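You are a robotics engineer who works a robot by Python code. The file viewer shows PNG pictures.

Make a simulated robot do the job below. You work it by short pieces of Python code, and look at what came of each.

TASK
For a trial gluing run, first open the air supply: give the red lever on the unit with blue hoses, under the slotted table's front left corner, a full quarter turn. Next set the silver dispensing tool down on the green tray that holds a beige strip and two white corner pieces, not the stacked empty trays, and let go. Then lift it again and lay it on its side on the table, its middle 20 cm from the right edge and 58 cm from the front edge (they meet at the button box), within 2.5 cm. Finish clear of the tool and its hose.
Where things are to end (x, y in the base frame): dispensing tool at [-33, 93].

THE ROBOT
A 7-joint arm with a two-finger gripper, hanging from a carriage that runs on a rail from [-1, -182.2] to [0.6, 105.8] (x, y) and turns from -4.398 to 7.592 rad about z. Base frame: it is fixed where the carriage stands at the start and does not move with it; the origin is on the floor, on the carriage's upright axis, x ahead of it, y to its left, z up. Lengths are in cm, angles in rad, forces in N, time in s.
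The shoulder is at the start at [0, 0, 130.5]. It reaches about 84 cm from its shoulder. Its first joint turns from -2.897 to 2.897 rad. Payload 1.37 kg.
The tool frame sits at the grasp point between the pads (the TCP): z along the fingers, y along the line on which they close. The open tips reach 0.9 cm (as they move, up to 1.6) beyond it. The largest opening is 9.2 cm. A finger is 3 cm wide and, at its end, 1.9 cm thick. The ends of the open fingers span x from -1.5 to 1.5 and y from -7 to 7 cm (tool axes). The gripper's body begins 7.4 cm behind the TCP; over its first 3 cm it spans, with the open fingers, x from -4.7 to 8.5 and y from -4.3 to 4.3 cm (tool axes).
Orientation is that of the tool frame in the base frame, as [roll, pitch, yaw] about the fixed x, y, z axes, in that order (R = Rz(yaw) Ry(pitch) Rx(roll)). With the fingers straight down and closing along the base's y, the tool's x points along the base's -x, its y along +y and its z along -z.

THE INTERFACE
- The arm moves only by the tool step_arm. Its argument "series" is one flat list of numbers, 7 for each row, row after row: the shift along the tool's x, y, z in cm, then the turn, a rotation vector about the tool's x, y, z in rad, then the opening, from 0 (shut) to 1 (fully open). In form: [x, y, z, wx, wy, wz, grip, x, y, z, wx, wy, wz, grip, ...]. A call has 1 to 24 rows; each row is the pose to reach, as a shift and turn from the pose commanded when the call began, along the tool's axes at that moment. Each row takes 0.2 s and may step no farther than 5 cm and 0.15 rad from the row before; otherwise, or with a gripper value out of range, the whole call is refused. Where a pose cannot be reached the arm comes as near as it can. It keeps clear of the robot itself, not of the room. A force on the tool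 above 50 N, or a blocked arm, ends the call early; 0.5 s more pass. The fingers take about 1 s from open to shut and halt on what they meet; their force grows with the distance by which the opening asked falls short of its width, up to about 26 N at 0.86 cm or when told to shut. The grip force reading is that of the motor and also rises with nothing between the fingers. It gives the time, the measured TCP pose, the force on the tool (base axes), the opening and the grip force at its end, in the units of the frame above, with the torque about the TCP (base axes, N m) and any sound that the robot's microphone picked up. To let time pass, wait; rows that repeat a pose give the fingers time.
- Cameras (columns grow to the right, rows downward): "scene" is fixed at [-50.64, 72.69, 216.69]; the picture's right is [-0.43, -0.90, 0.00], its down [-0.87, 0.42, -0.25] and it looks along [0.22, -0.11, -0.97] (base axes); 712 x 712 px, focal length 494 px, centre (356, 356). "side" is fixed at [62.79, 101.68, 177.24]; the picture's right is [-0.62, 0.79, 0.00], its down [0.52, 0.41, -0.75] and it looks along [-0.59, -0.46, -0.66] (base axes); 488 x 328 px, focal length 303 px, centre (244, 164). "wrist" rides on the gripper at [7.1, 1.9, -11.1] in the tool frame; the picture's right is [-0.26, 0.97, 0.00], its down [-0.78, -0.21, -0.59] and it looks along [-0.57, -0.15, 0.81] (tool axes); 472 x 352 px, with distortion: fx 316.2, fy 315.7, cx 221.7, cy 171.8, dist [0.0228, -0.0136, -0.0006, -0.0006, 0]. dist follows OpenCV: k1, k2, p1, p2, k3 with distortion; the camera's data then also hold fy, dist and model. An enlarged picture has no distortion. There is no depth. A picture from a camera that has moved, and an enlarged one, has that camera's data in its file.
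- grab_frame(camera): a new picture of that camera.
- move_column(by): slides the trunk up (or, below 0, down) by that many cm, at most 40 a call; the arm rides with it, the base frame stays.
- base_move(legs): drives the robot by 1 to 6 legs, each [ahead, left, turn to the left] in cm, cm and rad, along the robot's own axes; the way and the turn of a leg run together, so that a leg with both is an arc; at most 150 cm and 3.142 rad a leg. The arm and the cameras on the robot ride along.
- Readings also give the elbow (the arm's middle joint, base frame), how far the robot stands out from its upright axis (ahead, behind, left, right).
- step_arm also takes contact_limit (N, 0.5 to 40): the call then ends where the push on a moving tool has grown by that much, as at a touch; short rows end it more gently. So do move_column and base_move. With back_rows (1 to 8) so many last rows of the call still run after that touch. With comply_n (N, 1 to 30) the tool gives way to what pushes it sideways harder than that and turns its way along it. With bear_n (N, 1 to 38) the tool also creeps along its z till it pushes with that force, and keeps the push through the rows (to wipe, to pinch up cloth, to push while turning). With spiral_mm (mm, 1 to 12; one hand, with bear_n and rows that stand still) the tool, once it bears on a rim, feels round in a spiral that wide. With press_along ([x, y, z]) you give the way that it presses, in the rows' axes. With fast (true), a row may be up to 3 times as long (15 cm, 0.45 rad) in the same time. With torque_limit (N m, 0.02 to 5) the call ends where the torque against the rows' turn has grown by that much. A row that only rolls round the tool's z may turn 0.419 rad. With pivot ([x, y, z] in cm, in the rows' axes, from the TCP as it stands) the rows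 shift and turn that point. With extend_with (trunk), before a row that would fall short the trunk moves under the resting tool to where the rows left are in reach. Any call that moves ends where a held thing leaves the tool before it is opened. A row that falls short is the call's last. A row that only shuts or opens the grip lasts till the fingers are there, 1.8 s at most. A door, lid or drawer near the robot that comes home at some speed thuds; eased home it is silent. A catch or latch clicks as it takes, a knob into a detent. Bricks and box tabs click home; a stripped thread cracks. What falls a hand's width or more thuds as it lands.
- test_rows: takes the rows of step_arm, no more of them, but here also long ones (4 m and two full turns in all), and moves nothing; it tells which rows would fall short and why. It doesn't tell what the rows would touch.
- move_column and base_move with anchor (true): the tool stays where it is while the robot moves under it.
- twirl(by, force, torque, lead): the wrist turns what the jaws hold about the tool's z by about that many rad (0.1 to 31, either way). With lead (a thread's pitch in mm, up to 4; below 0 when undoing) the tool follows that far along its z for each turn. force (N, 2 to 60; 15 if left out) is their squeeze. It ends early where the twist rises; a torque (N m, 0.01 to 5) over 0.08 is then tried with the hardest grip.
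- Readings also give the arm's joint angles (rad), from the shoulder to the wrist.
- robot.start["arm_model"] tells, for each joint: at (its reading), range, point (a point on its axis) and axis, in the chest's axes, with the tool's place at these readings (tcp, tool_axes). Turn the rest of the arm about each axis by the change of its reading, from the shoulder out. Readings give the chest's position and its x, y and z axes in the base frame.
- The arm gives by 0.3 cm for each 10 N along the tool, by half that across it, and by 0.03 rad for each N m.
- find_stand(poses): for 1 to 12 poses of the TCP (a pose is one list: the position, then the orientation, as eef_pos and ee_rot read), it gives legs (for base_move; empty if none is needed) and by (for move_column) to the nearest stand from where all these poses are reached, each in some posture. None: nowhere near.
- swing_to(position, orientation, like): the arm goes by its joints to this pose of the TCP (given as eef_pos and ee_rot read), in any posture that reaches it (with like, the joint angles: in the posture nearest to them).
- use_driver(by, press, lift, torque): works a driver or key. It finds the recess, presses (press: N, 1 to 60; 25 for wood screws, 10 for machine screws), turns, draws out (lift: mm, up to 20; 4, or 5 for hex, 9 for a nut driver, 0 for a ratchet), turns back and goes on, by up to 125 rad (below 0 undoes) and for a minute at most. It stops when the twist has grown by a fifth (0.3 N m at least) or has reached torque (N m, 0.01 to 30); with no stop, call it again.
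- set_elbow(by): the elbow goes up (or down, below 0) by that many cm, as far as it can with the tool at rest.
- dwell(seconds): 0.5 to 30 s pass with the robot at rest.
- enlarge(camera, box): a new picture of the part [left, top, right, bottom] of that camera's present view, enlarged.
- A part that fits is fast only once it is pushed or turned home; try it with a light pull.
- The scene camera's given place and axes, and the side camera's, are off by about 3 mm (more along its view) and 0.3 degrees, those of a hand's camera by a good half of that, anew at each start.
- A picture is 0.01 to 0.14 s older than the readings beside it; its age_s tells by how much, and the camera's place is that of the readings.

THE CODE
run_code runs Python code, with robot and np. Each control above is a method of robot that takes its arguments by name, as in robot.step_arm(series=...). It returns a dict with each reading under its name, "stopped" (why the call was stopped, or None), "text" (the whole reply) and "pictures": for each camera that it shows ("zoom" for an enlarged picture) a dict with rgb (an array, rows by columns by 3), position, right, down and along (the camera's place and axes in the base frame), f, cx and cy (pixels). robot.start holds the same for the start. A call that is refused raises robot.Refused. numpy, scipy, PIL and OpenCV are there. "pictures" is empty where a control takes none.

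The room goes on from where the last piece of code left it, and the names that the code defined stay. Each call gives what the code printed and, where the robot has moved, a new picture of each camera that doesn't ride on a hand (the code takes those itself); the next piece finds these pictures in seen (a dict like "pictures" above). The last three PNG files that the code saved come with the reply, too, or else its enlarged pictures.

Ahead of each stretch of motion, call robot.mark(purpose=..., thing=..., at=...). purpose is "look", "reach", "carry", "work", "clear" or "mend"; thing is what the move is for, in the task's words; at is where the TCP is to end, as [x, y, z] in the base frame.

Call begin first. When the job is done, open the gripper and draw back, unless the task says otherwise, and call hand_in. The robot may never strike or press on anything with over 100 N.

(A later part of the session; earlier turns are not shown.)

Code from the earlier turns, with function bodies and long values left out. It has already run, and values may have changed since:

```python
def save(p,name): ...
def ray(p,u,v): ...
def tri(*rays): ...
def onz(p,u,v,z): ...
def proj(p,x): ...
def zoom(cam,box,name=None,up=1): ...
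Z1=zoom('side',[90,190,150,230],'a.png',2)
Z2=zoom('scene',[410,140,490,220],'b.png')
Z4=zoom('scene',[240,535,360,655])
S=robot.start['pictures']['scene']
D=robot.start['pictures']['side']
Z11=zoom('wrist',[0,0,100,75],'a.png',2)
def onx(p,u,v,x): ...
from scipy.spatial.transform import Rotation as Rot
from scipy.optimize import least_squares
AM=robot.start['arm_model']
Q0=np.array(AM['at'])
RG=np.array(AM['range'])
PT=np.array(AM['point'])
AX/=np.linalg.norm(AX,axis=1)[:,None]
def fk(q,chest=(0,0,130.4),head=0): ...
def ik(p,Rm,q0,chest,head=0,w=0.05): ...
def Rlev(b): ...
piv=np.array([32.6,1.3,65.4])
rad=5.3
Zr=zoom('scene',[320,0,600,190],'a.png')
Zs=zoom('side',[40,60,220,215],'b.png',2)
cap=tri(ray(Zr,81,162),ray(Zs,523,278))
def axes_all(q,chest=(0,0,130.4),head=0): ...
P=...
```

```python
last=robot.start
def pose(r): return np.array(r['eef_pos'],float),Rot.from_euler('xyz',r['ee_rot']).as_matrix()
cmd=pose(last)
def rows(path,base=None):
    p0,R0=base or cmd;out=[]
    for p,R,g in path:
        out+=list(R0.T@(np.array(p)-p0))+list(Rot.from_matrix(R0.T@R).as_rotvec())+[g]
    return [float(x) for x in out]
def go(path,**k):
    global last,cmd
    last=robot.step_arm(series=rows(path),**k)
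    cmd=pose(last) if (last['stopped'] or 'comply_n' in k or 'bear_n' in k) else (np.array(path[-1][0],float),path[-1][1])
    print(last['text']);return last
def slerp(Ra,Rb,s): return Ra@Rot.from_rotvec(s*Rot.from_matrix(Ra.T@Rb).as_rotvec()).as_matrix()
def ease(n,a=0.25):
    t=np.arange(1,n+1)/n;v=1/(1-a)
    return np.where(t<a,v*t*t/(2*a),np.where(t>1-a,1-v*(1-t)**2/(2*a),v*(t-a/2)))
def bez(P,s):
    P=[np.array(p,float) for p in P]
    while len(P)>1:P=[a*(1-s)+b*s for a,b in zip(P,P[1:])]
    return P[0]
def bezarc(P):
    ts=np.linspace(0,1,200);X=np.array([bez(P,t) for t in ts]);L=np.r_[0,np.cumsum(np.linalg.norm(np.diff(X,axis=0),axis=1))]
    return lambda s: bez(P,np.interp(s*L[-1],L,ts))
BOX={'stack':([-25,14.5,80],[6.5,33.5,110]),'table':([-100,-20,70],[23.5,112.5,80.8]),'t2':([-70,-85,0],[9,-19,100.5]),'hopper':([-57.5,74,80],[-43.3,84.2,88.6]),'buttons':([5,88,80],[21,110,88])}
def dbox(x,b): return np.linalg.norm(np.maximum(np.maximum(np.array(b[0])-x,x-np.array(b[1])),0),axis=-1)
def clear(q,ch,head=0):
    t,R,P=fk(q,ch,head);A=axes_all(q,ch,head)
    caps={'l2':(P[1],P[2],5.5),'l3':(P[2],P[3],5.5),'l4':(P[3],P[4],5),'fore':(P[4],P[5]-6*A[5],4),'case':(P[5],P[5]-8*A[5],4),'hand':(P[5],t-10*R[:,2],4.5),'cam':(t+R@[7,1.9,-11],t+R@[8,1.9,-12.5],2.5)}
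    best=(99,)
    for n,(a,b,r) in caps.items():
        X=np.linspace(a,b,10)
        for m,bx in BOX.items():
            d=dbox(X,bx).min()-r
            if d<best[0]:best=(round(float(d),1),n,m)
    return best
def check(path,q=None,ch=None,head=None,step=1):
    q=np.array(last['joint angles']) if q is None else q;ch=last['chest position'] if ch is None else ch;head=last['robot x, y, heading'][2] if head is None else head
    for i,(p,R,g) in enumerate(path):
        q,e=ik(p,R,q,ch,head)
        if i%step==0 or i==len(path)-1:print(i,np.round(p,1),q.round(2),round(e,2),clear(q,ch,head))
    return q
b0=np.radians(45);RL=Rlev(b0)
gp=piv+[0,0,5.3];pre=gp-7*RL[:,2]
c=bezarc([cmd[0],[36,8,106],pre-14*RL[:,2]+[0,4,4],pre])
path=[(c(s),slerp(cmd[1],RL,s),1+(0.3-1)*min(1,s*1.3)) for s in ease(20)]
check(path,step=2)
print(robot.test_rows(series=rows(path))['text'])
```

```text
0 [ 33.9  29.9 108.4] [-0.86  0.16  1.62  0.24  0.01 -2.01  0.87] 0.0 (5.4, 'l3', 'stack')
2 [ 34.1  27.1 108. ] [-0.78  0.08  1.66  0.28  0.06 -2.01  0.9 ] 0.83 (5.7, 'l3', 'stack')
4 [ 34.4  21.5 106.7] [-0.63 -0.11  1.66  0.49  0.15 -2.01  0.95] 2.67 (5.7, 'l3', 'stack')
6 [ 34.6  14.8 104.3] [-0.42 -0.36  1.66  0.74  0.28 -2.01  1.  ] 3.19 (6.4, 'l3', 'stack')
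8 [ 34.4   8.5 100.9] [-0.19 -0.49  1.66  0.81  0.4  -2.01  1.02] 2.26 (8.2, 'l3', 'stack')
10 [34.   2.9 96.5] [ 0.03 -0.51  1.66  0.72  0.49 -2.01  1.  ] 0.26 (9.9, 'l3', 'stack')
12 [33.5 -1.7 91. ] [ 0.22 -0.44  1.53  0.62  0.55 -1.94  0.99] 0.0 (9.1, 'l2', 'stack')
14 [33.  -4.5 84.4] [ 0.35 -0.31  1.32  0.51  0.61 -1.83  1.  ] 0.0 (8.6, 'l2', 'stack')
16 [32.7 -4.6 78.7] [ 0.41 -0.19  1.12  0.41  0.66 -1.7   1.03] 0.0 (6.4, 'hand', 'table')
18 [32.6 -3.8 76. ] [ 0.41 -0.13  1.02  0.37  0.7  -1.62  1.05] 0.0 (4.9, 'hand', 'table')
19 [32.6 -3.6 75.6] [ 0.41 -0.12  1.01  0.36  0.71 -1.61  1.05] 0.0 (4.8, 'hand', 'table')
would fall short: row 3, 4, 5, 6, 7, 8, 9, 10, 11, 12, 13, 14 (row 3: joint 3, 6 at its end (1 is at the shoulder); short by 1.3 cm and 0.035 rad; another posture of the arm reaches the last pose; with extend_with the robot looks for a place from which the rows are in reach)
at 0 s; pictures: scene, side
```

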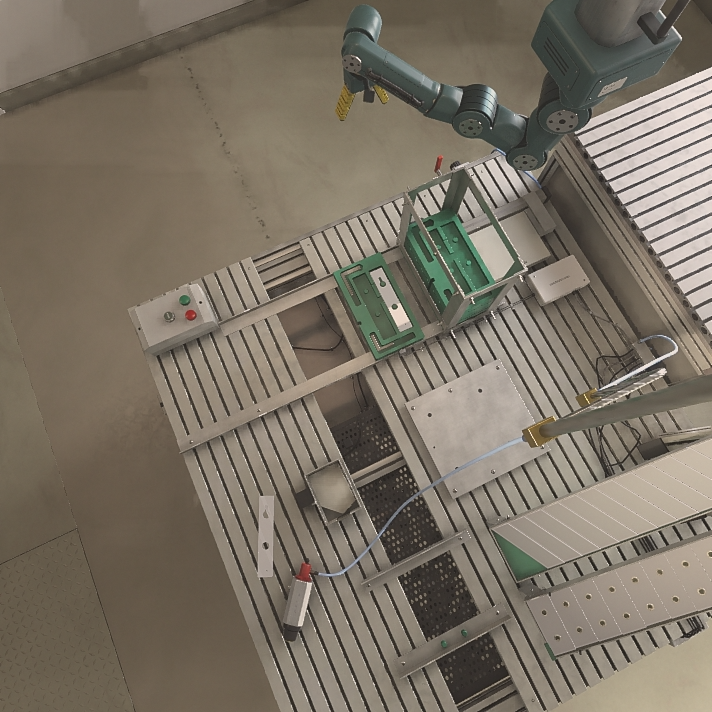

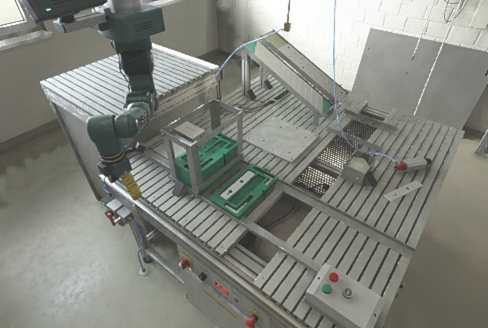

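```python
c=bezarc([cmd[0],[39,13,99],pre-8*RL[:,2]+[0,3,3],pre])
path=[(c(s),slerp(cmd[1],RL,s),1+(0.3-1)*min(1,s*1.3)) for s in ease(19)]
check(path,step=2)
print(robot.test_rows(series=rows(path))['text'])
```

```text
0 [ 34.   30.  108.3] [-0.86  0.16  1.61  0.24  0.01 -2.01  0.87] 0.0 (5.4, 'l3', 'stack')
2 [ 34.6  27.5 106.9] [-0.78  0.06  1.66  0.29  0.06 -2.    0.91] 0.0 (5.7, 'l3', 'stack')
4 [ 35.4  22.5 103.9] [-0.63 -0.13  1.66  0.48  0.18 -2.    0.97] 0.0 (5.6, 'l3', 'stack')
6 [ 35.8  16.7 100.2] [-0.43 -0.31  1.66  0.6   0.3  -1.97  1.03] 0.0 (6.5, 'l3', 'stack')
8 [35.7 11.1 96.1] [-0.23 -0.42  1.65  0.63  0.41 -1.91  1.05] 0.0 (8.0, 'l3', 'stack')
10 [35.1  5.7 91.7] [-0.02 -0.46  1.59  0.6   0.5  -1.86  1.05] 0.0 (9.3, 'l3', 'stack')
12 [34.2  0.9 86.8] [ 0.17 -0.4   1.46  0.53  0.58 -1.8   1.04] 0.0 (9.4, 'l3', 'stack')
14 [33.2 -2.9 81.3] [ 0.34 -0.28  1.27  0.42  0.64 -1.72  1.03] 0.0 (8.6, 'hand', 'table')
16 [32.7 -3.9 77.1] [ 0.4  -0.16  1.09  0.35  0.68 -1.64  1.04] 0.0 (5.5, 'hand', 'table')
18 [32.6 -3.6 75.6] [ 0.41 -0.12  1.03  0.33  0.71 -1.6   1.05] 0.0 (4.8, 'hand', 'table')
every row is in reach
at 0 s; pictures: scene, side
```

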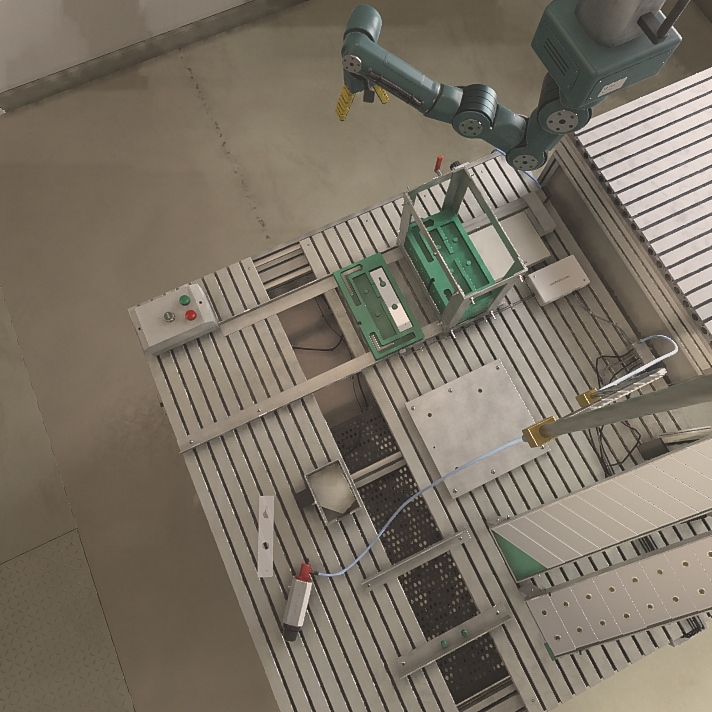

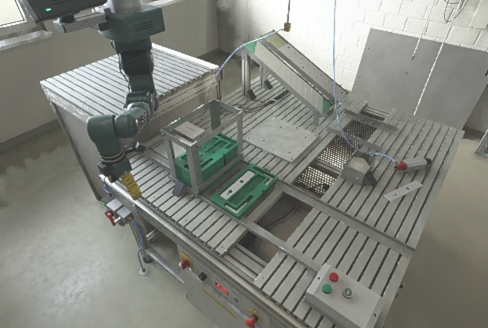

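```python
robot.mark(purpose='reach',thing='red lever',at=[float(x) for x in gp])
go(path)
W1=zoom('wrist',[0,0,472,352],'a.png',2)
Zs2=zoom('side',[60,140,180,230],'b.png',2)
print(W1['position'],proj(W1,[32.6,1.3,72.3]),proj(W1,piv))
```

```text
t: 4.2
eef_pos: [32.6, -3.5, 75.8]
ee_rot: [-3.137, -0.784, 1.57]
contact_force: [0.6, -0.5, -0.7]
ft_torque: [0.0, -0.01, -0.01]
width: 2.86
gripper_force: 2.4
joint angles: [0.412, -0.112, 1.025, 0.314, 0.703, -1.602, 1.044]
elbow: [11.86, -5.17, 107.94]
joints allow a turn about the tool's z of: [1.92, -4.189]
trunk travel left (down, up): [-34.4, 31.6]
robot x, y, heading: [-0.07, -0.21, 0.0]
stands out: [39.7, 9.8, 9.4, 24.8]
chest position: [0.01, -0.12, 130.4]
chest axes: [[1.0, 0.0, -0.0001], [0.0, 1.0, 0.0001], [0.0001, -0.0001, 1.0]]
[34.62 -6.43 88.52] [431.988 163.771] [469.292 237.485]
at 4 s; pictures: scene, side, a.png, b.png
```

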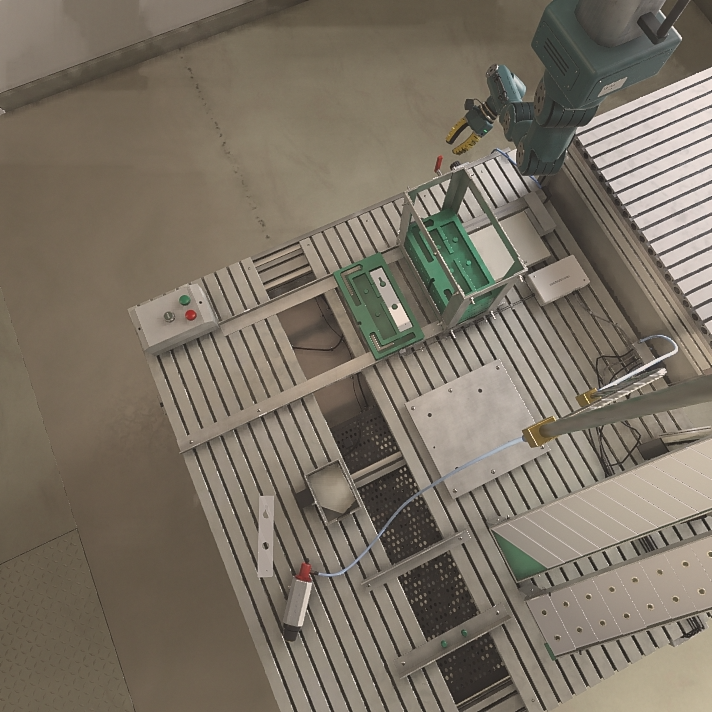

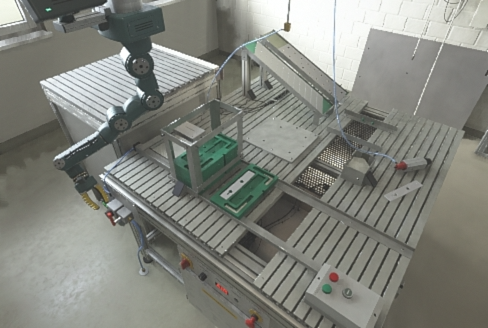

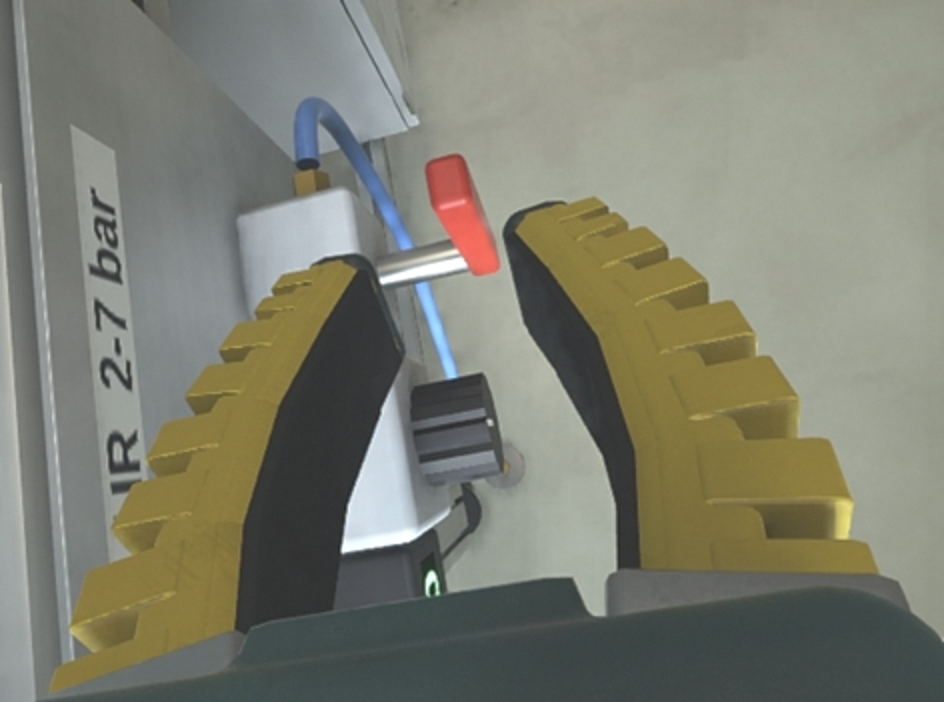

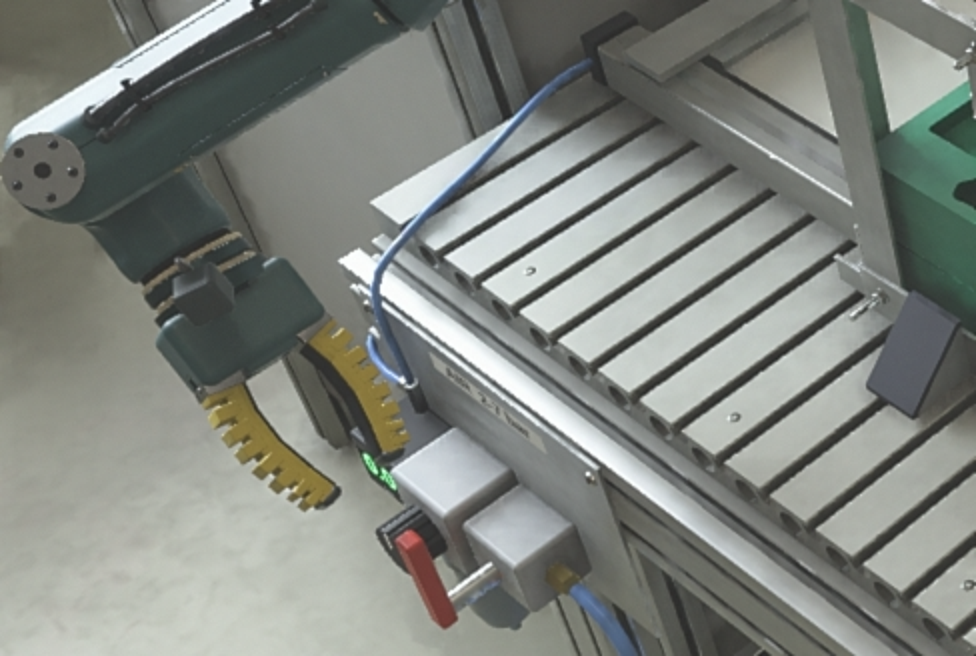

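```python
W2=zoom('wrist',[150,60,310,180],'a.png',2)
print(W2['f'],W2['cx'],W2['cy'])
print('top',tri(ray(W1,448,178),ray(Z11,248,538)))
print('top+scene',tri(ray(W1,448,178),ray(Z2,267,153)))
print('top+side',tri(ray(W1,448,178),ray(Z1,311,392)))
print('shaft',tri(ray(W1,467,253),ray(Z11,428,392)))
p,R=pose(last)
for y in(-1.43,0,1.43):print(y,proj(W2,p+R@[0,y,0]),proj(W2,p+R@[1.5,y,1]),proj(W2,p+R@[-1.5,y,1]))
```

```text
1850.8 423.4 653.2
top (array([32.841,  0.947, 71.891]), [0.08, 0.08])
top+scene (array([32.738,  1.064, 71.421]), [0.16, 0.16])
top+side (array([32.359,  1.171, 71.669]), [0.54, 0.54])
shaft (array([32.317,  0.892, 64.844]), [0.03, 0.03])
-1.43 [221.686 595.967] [166.388 352.307] [292.412 673.627]
0 [411.897 552.335] [356.295 304.421] [462.412 636.032]
1.43 [608.612 507.21 ] [552.718 254.893] [637.565 597.298]
at 4 s; pictures: a.png
```

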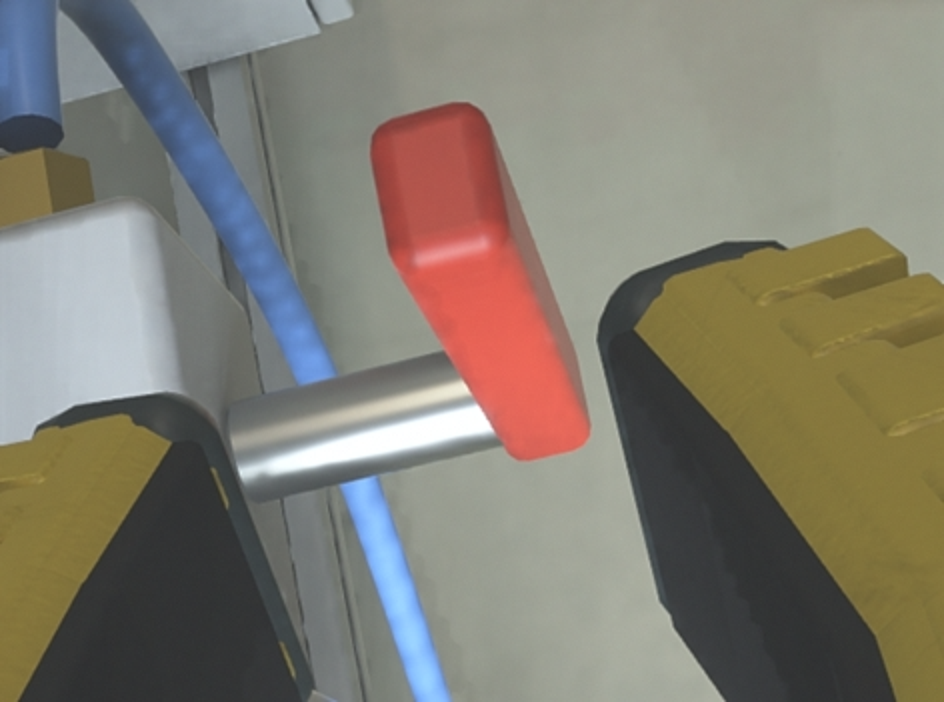

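```python
piv=np.array([32.6,1.0,64.9]);rad=5.3
def levpose(th):
    t=np.radians(th);b=np.radians(45-np.interp(th,[-30,0,20,90,100],[-30,0,18,55,57]));R=Rlev(b)
    return piv+rad*np.array([0,np.sin(t),np.cos(t)])-0.5*R[:,2],R
gp,_=levpose(0)
robot.mark(purpose='reach',thing='red lever',at=[float(x) for x in gp])
p0=cmd[0]
path=[(p0+(gp-p0)*s,RL,0.3) for s in ease(6)]+[(gp,RL,0.0)]
go(path)
W3=zoom('wrist',[100,60,380,270],'a.png',2)
Zs3=zoom('side',[80,175,155,235],'b.png',2)
```

```text
t: 6.5
eef_pos: [32.68, 0.52, 70.86]
ee_rot: [-3.139, -0.782, 1.572]
contact_force: [-0.5, -1.2, 3.4]
ft_torque: [-0.01, -0.04, 0.0]
width: 0.3
gripper_force: 28.0
joint angles: [0.311, -0.017, 0.827, 0.284, 0.744, -1.438, 1.023]
elbow: [12.97, -4.3, 106.67]
joints allow a turn about the tool's z of: [1.92, -4.189]
trunk travel left (down, up): [-34.4, 31.6]
robot x, y, heading: [-0.07, -0.21, 0.0]
stands out: [40.3, 9.4, 9.4, 20.8]
chest position: [0.03, -0.16, 130.41]
chest axes: [[1.0, 0.0, 0.0001], [0.0, 1.0, -0.0002], [-0.0001, 0.0002, 1.0]]
at 7 s; pictures: scene, side, a.png, b.png
```

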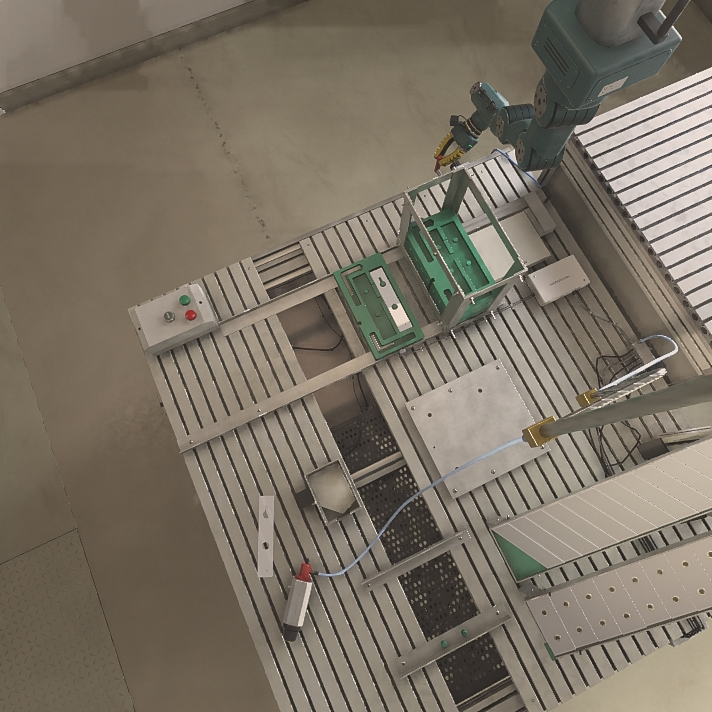

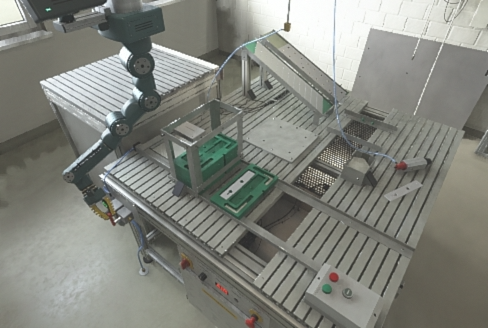

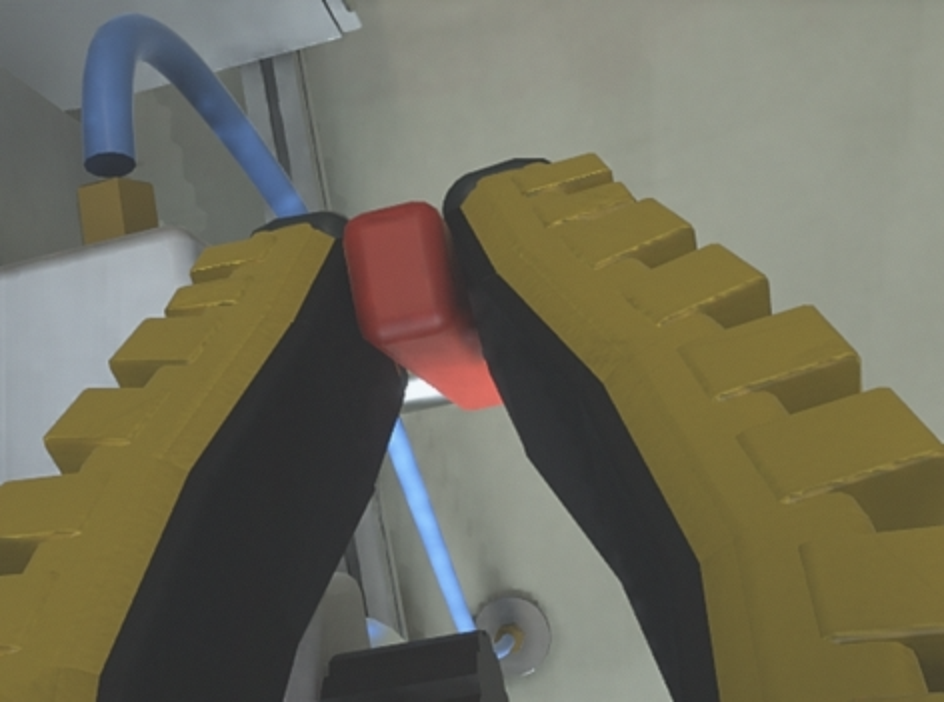

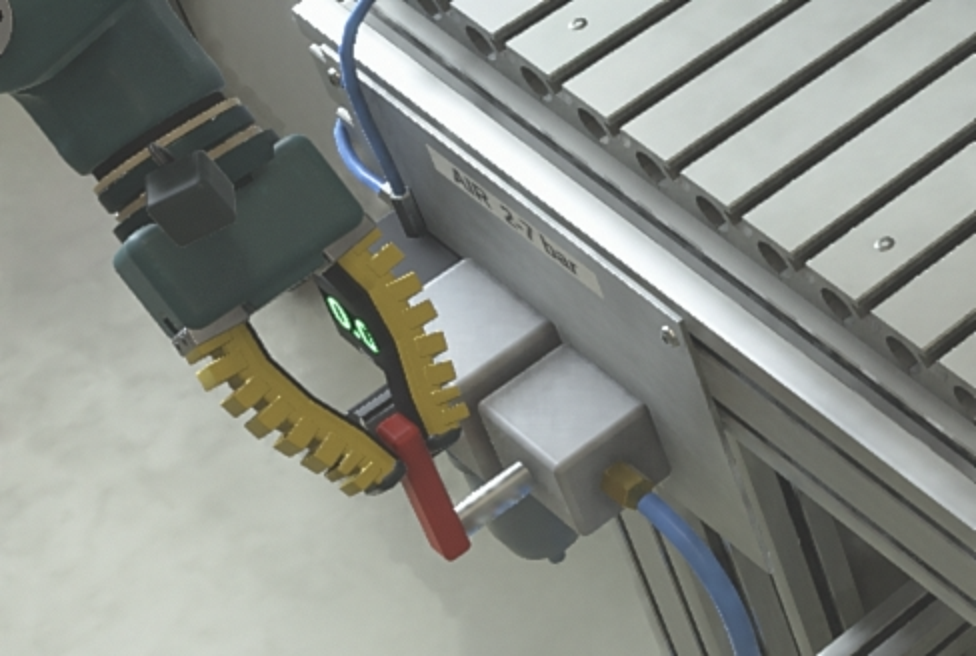

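```python
path=[(*levpose(th),0.0) for th in [3,7,12,18,25,32,39,46,53,60,67,74,80,85,90]]
check(path,step=4)
print(robot.test_rows(series=rows(path))['text'])
robot.mark(purpose='work',thing='red lever',at=[float(x) for x in path[-1][0]])
go(path,contact_limit=14)
W3=zoom('wrist',[0,0,472,352],'a.png',2)
Zs3=zoom('side',[80,175,155,235],'b.png',2)
```

```text
0 [32.6  0.9 70.6] [ 0.27 -0.09  0.9   0.31  0.72 -1.41  1.07] 0.0 (4.6, 'hand', 'table')
4 [32.6  3.  70.2] [ 0.02 -0.36  1.13  0.41  0.45 -1.23  1.39] 0.0 (4.6, 'hand', 'table')
8 [32.6  5.1 68.6] [-0.23 -0.37  1.12  0.39  0.18 -1.11  1.72] 0.0 (4.6, 'hand', 'table')
12 [32.6  6.3 66.3] [-0.43 -0.23  0.96  0.3  -0.09 -1.07  2.04] 0.0 (4.6, 'hand', 'table')
14 [32.6  6.4 65.4] [-0.48 -0.14  0.86  0.25 -0.18 -1.07  2.15] 0.0 (3.2, 'case', 'table')
every row is in reach
t: 10.5
eef_pos: [32.79, 6.34, 65.69]
ee_rot: [3.14, 0.187, 1.567]
contact_force: [-1.0, -3.3, 7.6]
ft_torque: [-0.24, 0.03, 0.0]
width: 0.54
gripper_force: 27.6
joint angles: [-0.487, -0.152, 0.892, 0.253, -0.187, -1.089, 2.155]
elbow: [9.61, 5.11, 105.48]
joints allow a turn about the tool's z of: [0.873, -5.061]
trunk travel left (down, up): [-34.4, 31.6]
robot x, y, heading: [-0.07, -0.21, 0.0]
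stands out: [37.3, 10.4, 20.8, 9.4]
chest position: [0.11, -0.04, 130.09]
chest axes: [[1.0, -0.0001, 0.0003], [0.0001, 1.0, -0.0003], [-0.0003, 0.0003, 1.0]]
at 10 s; pictures: scene, side, a.png, b.png
```

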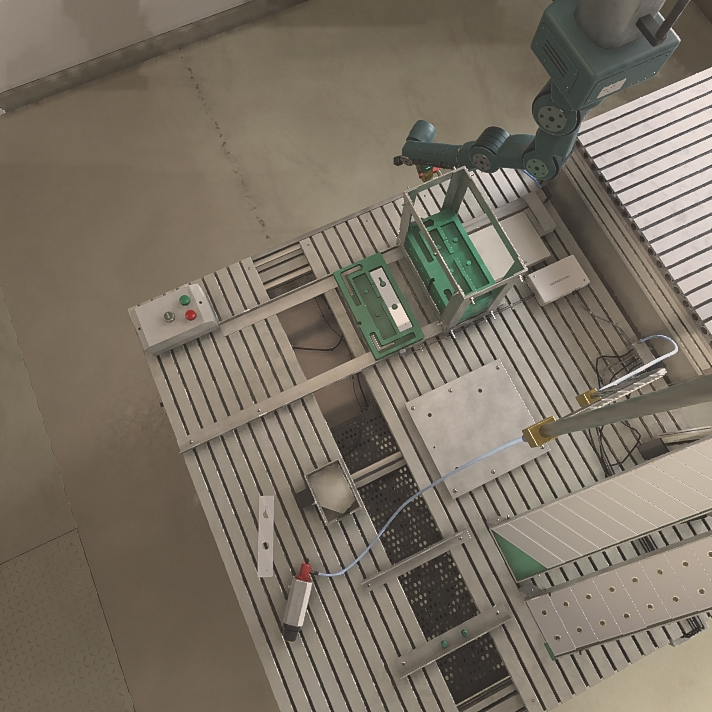

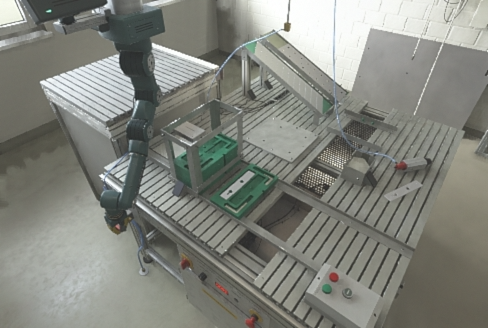

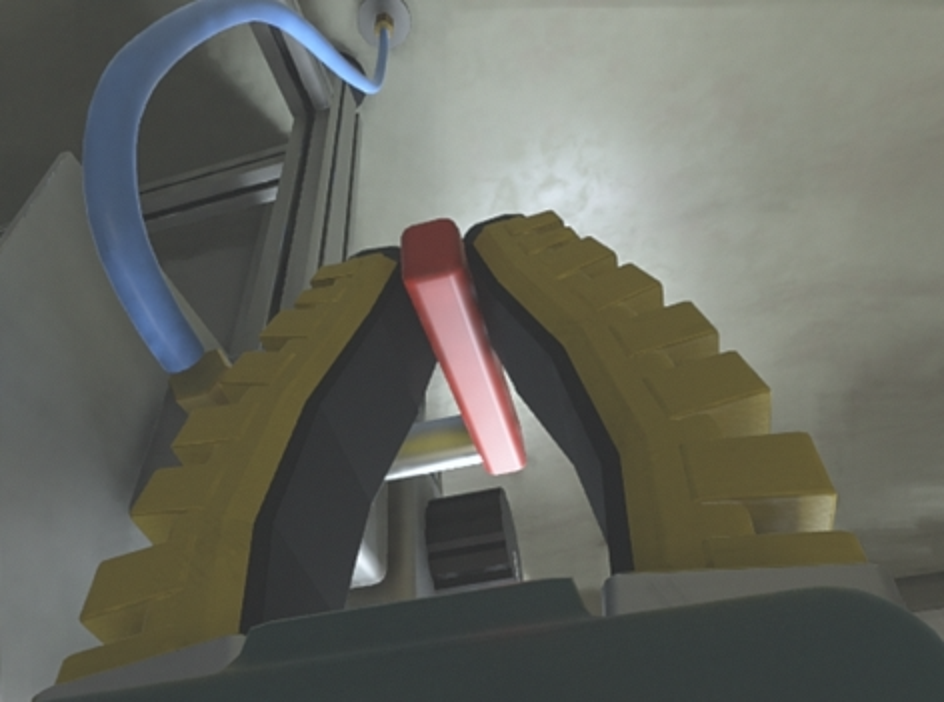

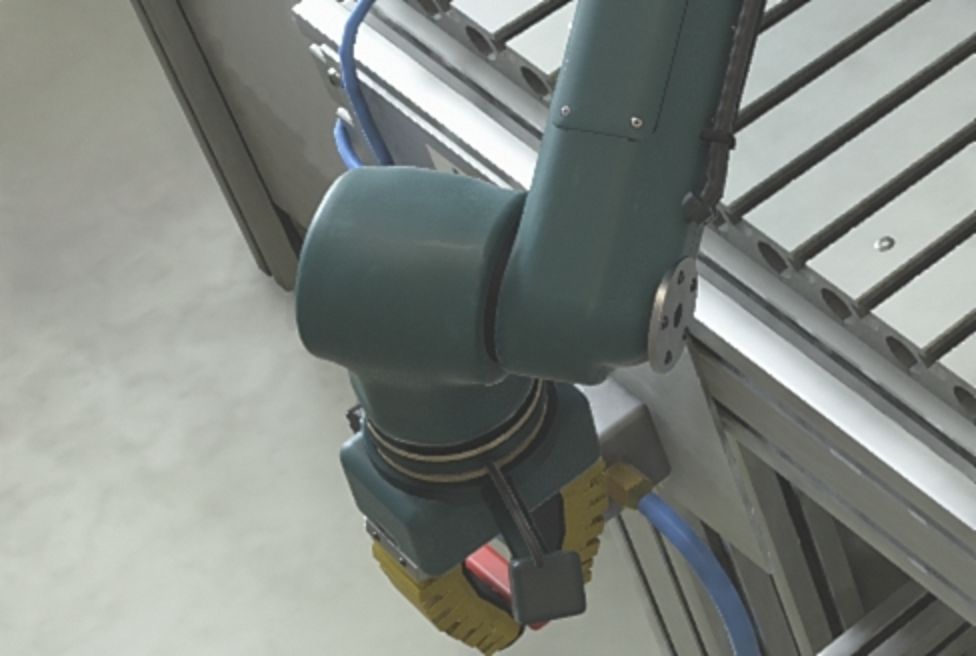

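```python
for th in (75,80,85,90,95):
    t=np.radians(th);print(th,proj(W3,np.array([32.95,1.0,64.9])+6.95*np.array([0,np.sin(t),np.cos(t)])))
print('shaft',proj(W3,[32.4,1.0,64.9]),tri(ray(W3,472,440),ray(W1,467,253),ray(Z11,428,392)))
Za=zoom('scene',[400,140,460,200],'a.png')
Z13=zoom('side',[160,235,280,328],'c.png',2)
for th in (0,75,80,85,90,95):
    t=np.radians(th);print(th,proj(Za,onx(Z2,267,153,32.6)+6.95*np.array([0,np.sin(t),np.cos(t)-1])))
```

```text
75 [437.236 297.983]
80 [433.973 271.79 ]
85 [431.6   248.698]
90 [430.083 228.841]
95 [429.369 212.248]
shaft [479.9   428.265] (array([32.253,  0.896, 65.064]), [0.15, 0.13, 0.1])
0 [474.666 204.102]
75 [242.884 403.122]
80 [236.36  417.005]
85 [231.409 430.309]
90 [228.056 442.933]
95 [226.308 454.789]
at 10 s; pictures: a.png, c.png
```

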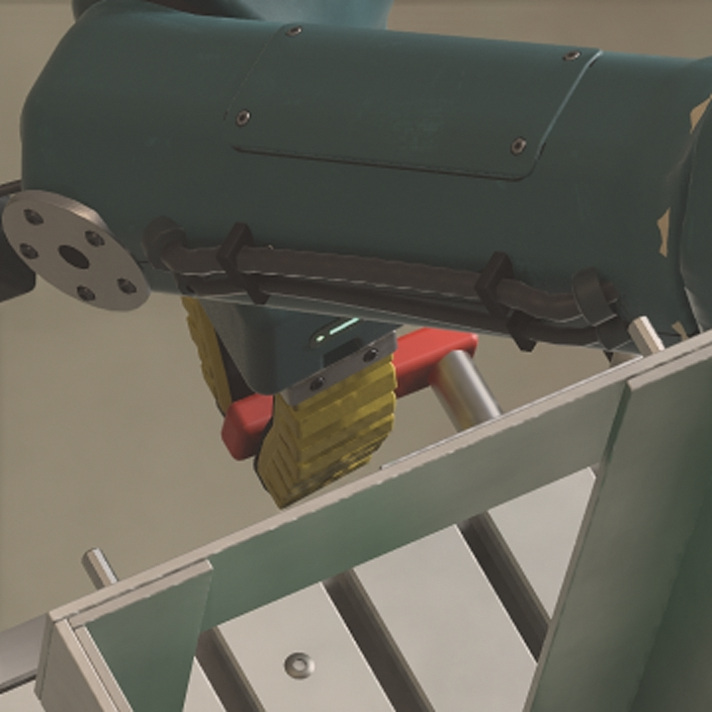

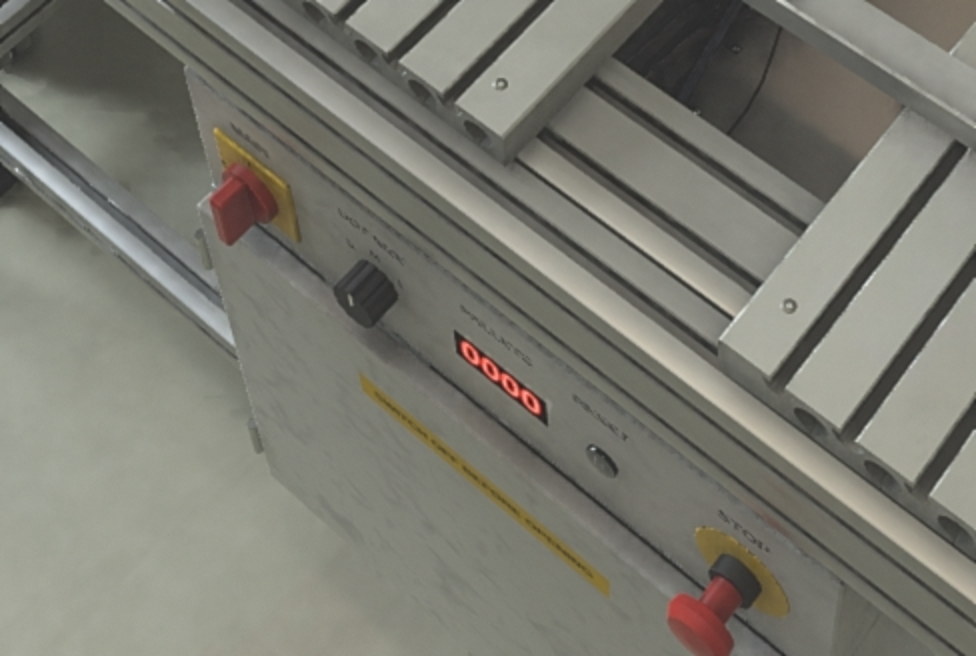

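```python
Rf=cmd[1];p0=cmd[0]
path=[(p0+[0,-0.01*i,-0.25*i],Rf,0.0) for i in (1,2,3,4)]
robot.mark(purpose='work',thing='red lever',at=[float(x) for x in path[-1][0]])
go(path,contact_limit=8)
W3=zoom('wrist',[0,0,472,352],'b.png',2)
for th in (80,85,90,95):
    t=np.radians(th);print(th,proj(W3,np.array([32.95,1.0,64.9])+6.95*np.array([0,np.sin(t),np.cos(t)])))
Za=zoom('scene',[400,140,460,200],'a.png')
```

```text
t: 11.7
eef_pos: [32.7, 6.39, 65.65]
ee_rot: [-3.14, 0.183, 1.568]
contact_force: [-0.5, -1.9, 4.2]
ft_torque: [-0.21, 0.0, -0.02]
width: 0.3
gripper_force: 28.2
joint angles: [-0.483, -0.141, 0.88, 0.251, -0.183, -1.084, 2.152]
elbow: [9.78, 5.21, 105.66]
joints allow a turn about the tool's z of: [0.873, -5.061]
trunk travel left (down, up): [-34.0, 32.0]
robot x, y, heading: [-0.07, -0.21, 0.0]
stands out: [37.4, 10.3, 20.7, 9.4]
chest position: [0.1, -0.04, 130.1]
chest axes: [[1.0, 0.0, 0.0001], [0.0, 1.0, -0.0003], [-0.0001, 0.0003, 1.0]]
stopped in row 4: the force on the tool changed by as much as was asked; the commanded pose now lies on the row's line, as far along as the tool got
80 [433.079 279.305]
85 [430.835 255.876]
90 [429.449 235.721]
95 [428.864 218.866]
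at 12 s; pictures: scene, side, b.png, a.png
```

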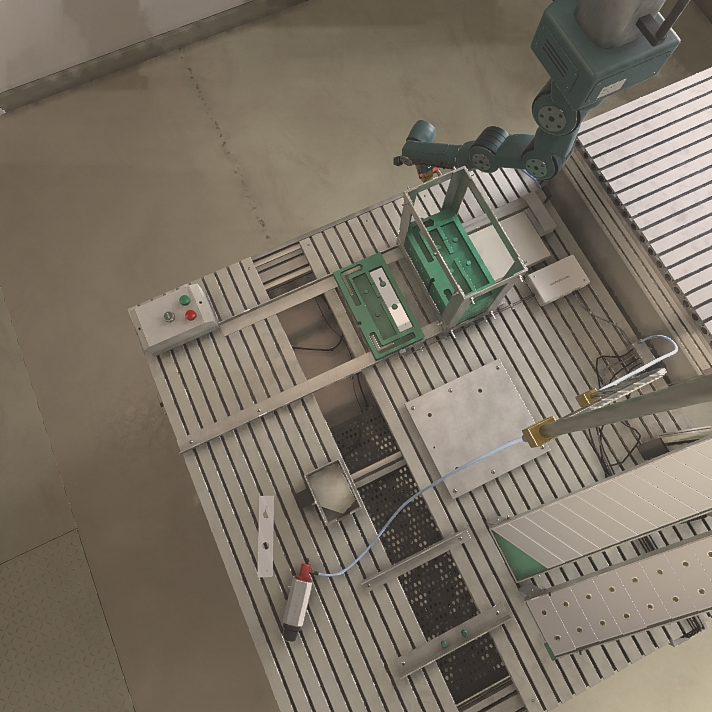

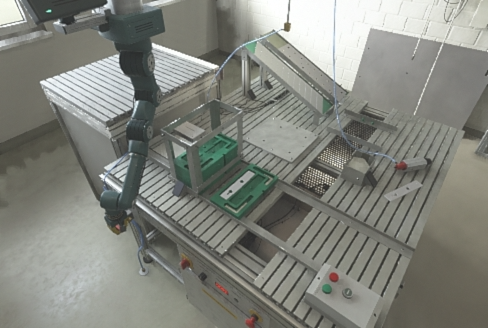

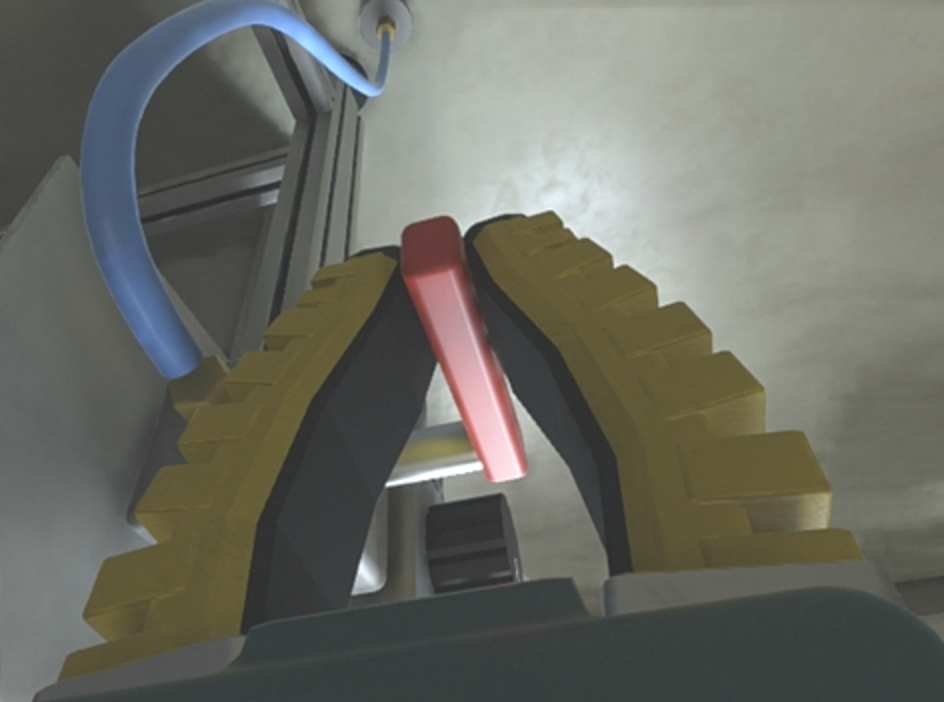

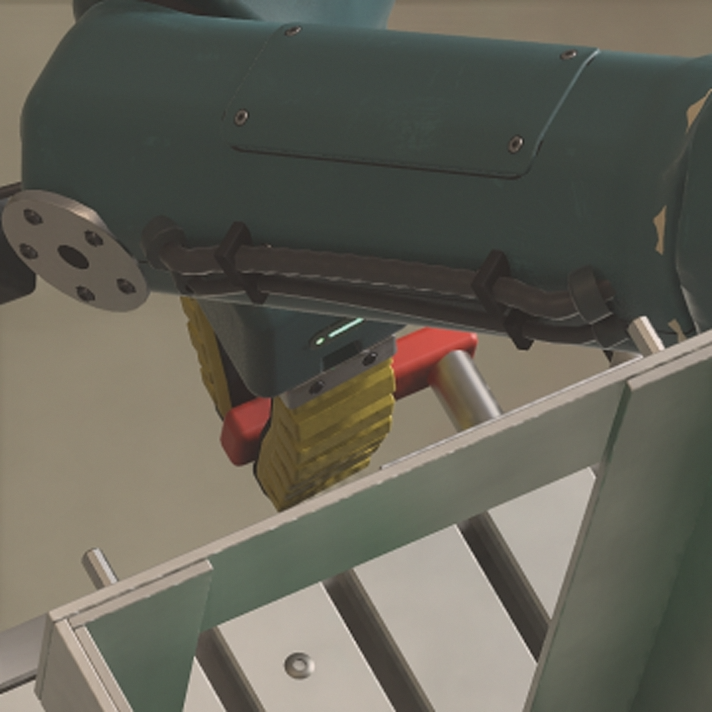

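```python
from PIL import ImageDraw
def redmask(p):
    a=p['rgb'].astype(int);return (a[...,0]>a[...,1]*1.6)&(a[...,0]>70)
m=redmask(Za)
top=[(u,np.where(m[:,u])[0].min()) for u in list(range(238,258,4))+list(range(400,440,6)) if m[:,u].any()]
bot=[(u,np.where(m[:,u])[0].max()) for u in list(range(240,255,3))+list(range(400,430,6)) if m[:,u].any()]
print(top,bot)
for e in(top,bot):
    e=np.array(e);print(np.degrees(np.arctan(np.polyfit(e[:,0],e[:,1],1)[0])))
a=onz(Z2,495,215,77);b=onz(Z2,711,131,77);ey=(a-b)/np.linalg.norm(a-b);print('frame dir',ey)
ey=np.array([0.007,1,0])
for th in (85,87.5,90):
    t=np.radians(th);o=onx(Z2,247,275,32.1)+[0.5,0,0];d=proj(Za,o)-proj(Za,o+7*(ey*np.sin(t)+np.array([0,0,np.cos(t)])));print(th,np.degrees(np.arctan2(d[1],d[0])))
Zs3=zoom('side',[100,210,130,235],'b.png',2)
W4=zoom('wrist',[150,95,330,255],'a.png',2)
```

```text
[(238, np.int64(405)), (242, np.int64(403)), (246, np.int64(402)), (250, np.int64(400)), (254, np.int64(399)), (400, np.int64(338)), (406, np.int64(335)), (412, np.int64(332)), (418, np.int64(330)), (424, np.int64(328)), (430, np.int64(328)), (436, np.int64(328))] [(240, np.int64(452)), (243, np.int64(441)), (246, np.int64(440)), (249, np.int64(440)), (252, np.int64(439)), (400, np.int64(391)), (406, np.int64(386)), (412, np.int64(381)), (418, np.int64(375)), (424, np.int64(373))]
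-22.21857486891408
-20.38089557439576
frame dir [0.04  0.999 0.   ]
85 -20.266315543154597
87.5 -21.64192987879599
90 -22.96580664603092
at 12 s; pictures: b.png, a.png
```

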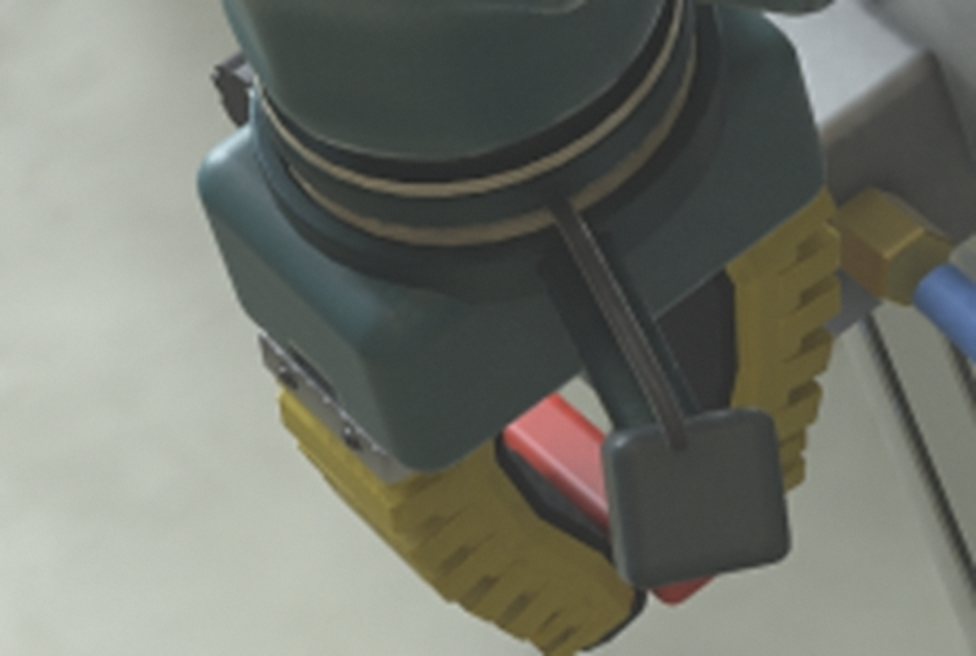

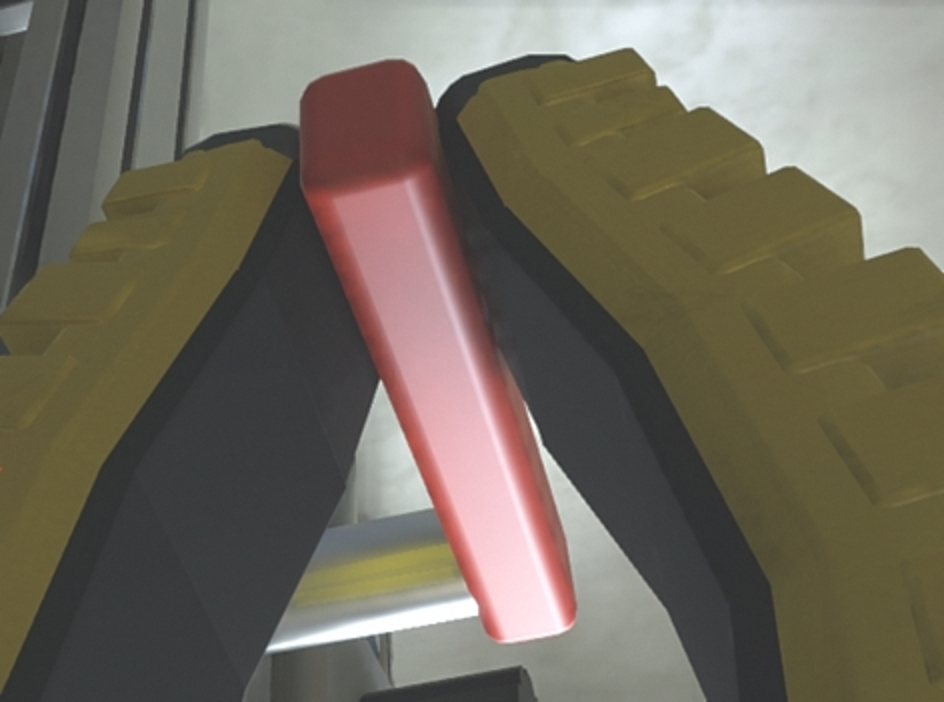

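```python
def Rg(phi,t):
    phi=np.radians(phi);t=np.radians(t);a=np.array([np.cos(phi),np.sin(phi),0]);u=np.array([0,0,1.])
    z=a*np.sin(t)-u*np.cos(t);x=a*np.cos(t)+u*np.sin(t)
    return np.array([x,np.cross(z,x),z]).T
def plist(p,R): return [float(v) for v in list(p)+list(Rot.from_matrix(R).as_euler('xyz'))]
print('back end',onz(Z4,293,628,83.1),'tip',onz(Z4,403,138,83.1))
tc=np.array([-70.2,98.1,83.1]);PH=142.6
fs=robot.find_stand(poses=[plist(tc,Rg(PH,40))]);print(fs['text'])
for ch in [(0.5,90,110),(0.5,96,110),(0.5,93,113)]:
  for t in (38,42):
    q,e=ik(tc,Rg(PH,t),np.array([2.4,0.9,0.4,0.2,-0.5,-1,0.3]),ch,-0.7);print(ch,t,q,round(e,2),clear(q,ch,-0.7))
for ch in [(0.5,93,130)]:
  for p,ph,t,q0 in [((-9,46.5,86),180,40,[0.8,0,1.2,0.4,-0.5,-1.5,1.5]),((-9,46.5,86),180,10,[0.8,0,1.2,0.4,-0.5,-1.5,1.5]),((-33,93,83),120,40,[2.4,0,1.2,0.4,-0.5,-1.5,1.5]),((-33,93,83),120,10,[2.4,0,1.2,0.4,-0.5,-1.5,1.5])]:
    q,e=ik(np.array(p),Rg(ph,t),np.array(q0),ch,-0.7);print(p,ph,t,q,round(e,2),clear(q,ch,-0.7))
```

```text
back end [-77.577 103.717  83.1  ] tip [-62.413  91.882  83.1  ]
legs: None
by: None
(0.5, 90, 110) 38 [ 2.351  1.28   0.091  0.035 -0.535 -0.957 -2.185] 0.0 (4.1, 'case', 'hopper')
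(0.5, 90, 110) 42 [ 2.34   1.092  0.31   0.035 -0.599 -0.949 -2.154] 0.0 (2.6, 'case', 'hopper')
(0.5, 96, 110) 38 [ 2.253  1.376 -0.102  0.129 -0.575 -1.004 -2.085] 0.0 (3.8, 'case', 'hopper')
(0.5, 96, 110) 42 [ 2.243  1.165  0.209  0.035 -0.65  -0.982 -2.038] 0.0 (2.3, 'case', 'hopper')
(0.5, 93, 113) 38 [ 2.302  1.364 -0.22   0.234 -0.566 -0.954 -2.117] 0.2 (3.9, 'case', 'hopper')
(0.5, 93, 113) 42 [ 2.294  1.194  0.101  0.035 -0.666 -0.89  -2.028] 0.0 (2.3, 'case', 'hopper')
(-9, 46.5, 86) 180 40 [ 0.667  0.201  1.     0.035 -0.688 -1.441 -1.202] 0.0 (8.4, 'hand', 'table')
(-9, 46.5, 86) 180 10 [ 0.864  0.115  1.157  0.199 -0.175 -1.474 -1.547] 0.0 (8.5, 'hand', 'stack')
(-33, 93, 83) 120 40 [ 2.16  -0.908  1.658  0.684  2.44   1.31   1.473] 0.0 (5.4, 'hand', 'table')
(-33, 93, 83) 120 10 [ 2.862 -1.152  1.658  0.599  0.658 -0.721  3.002] 24.31 (-3.0, 'hand', 'table')
at 12 s; pictures: scene, side
```

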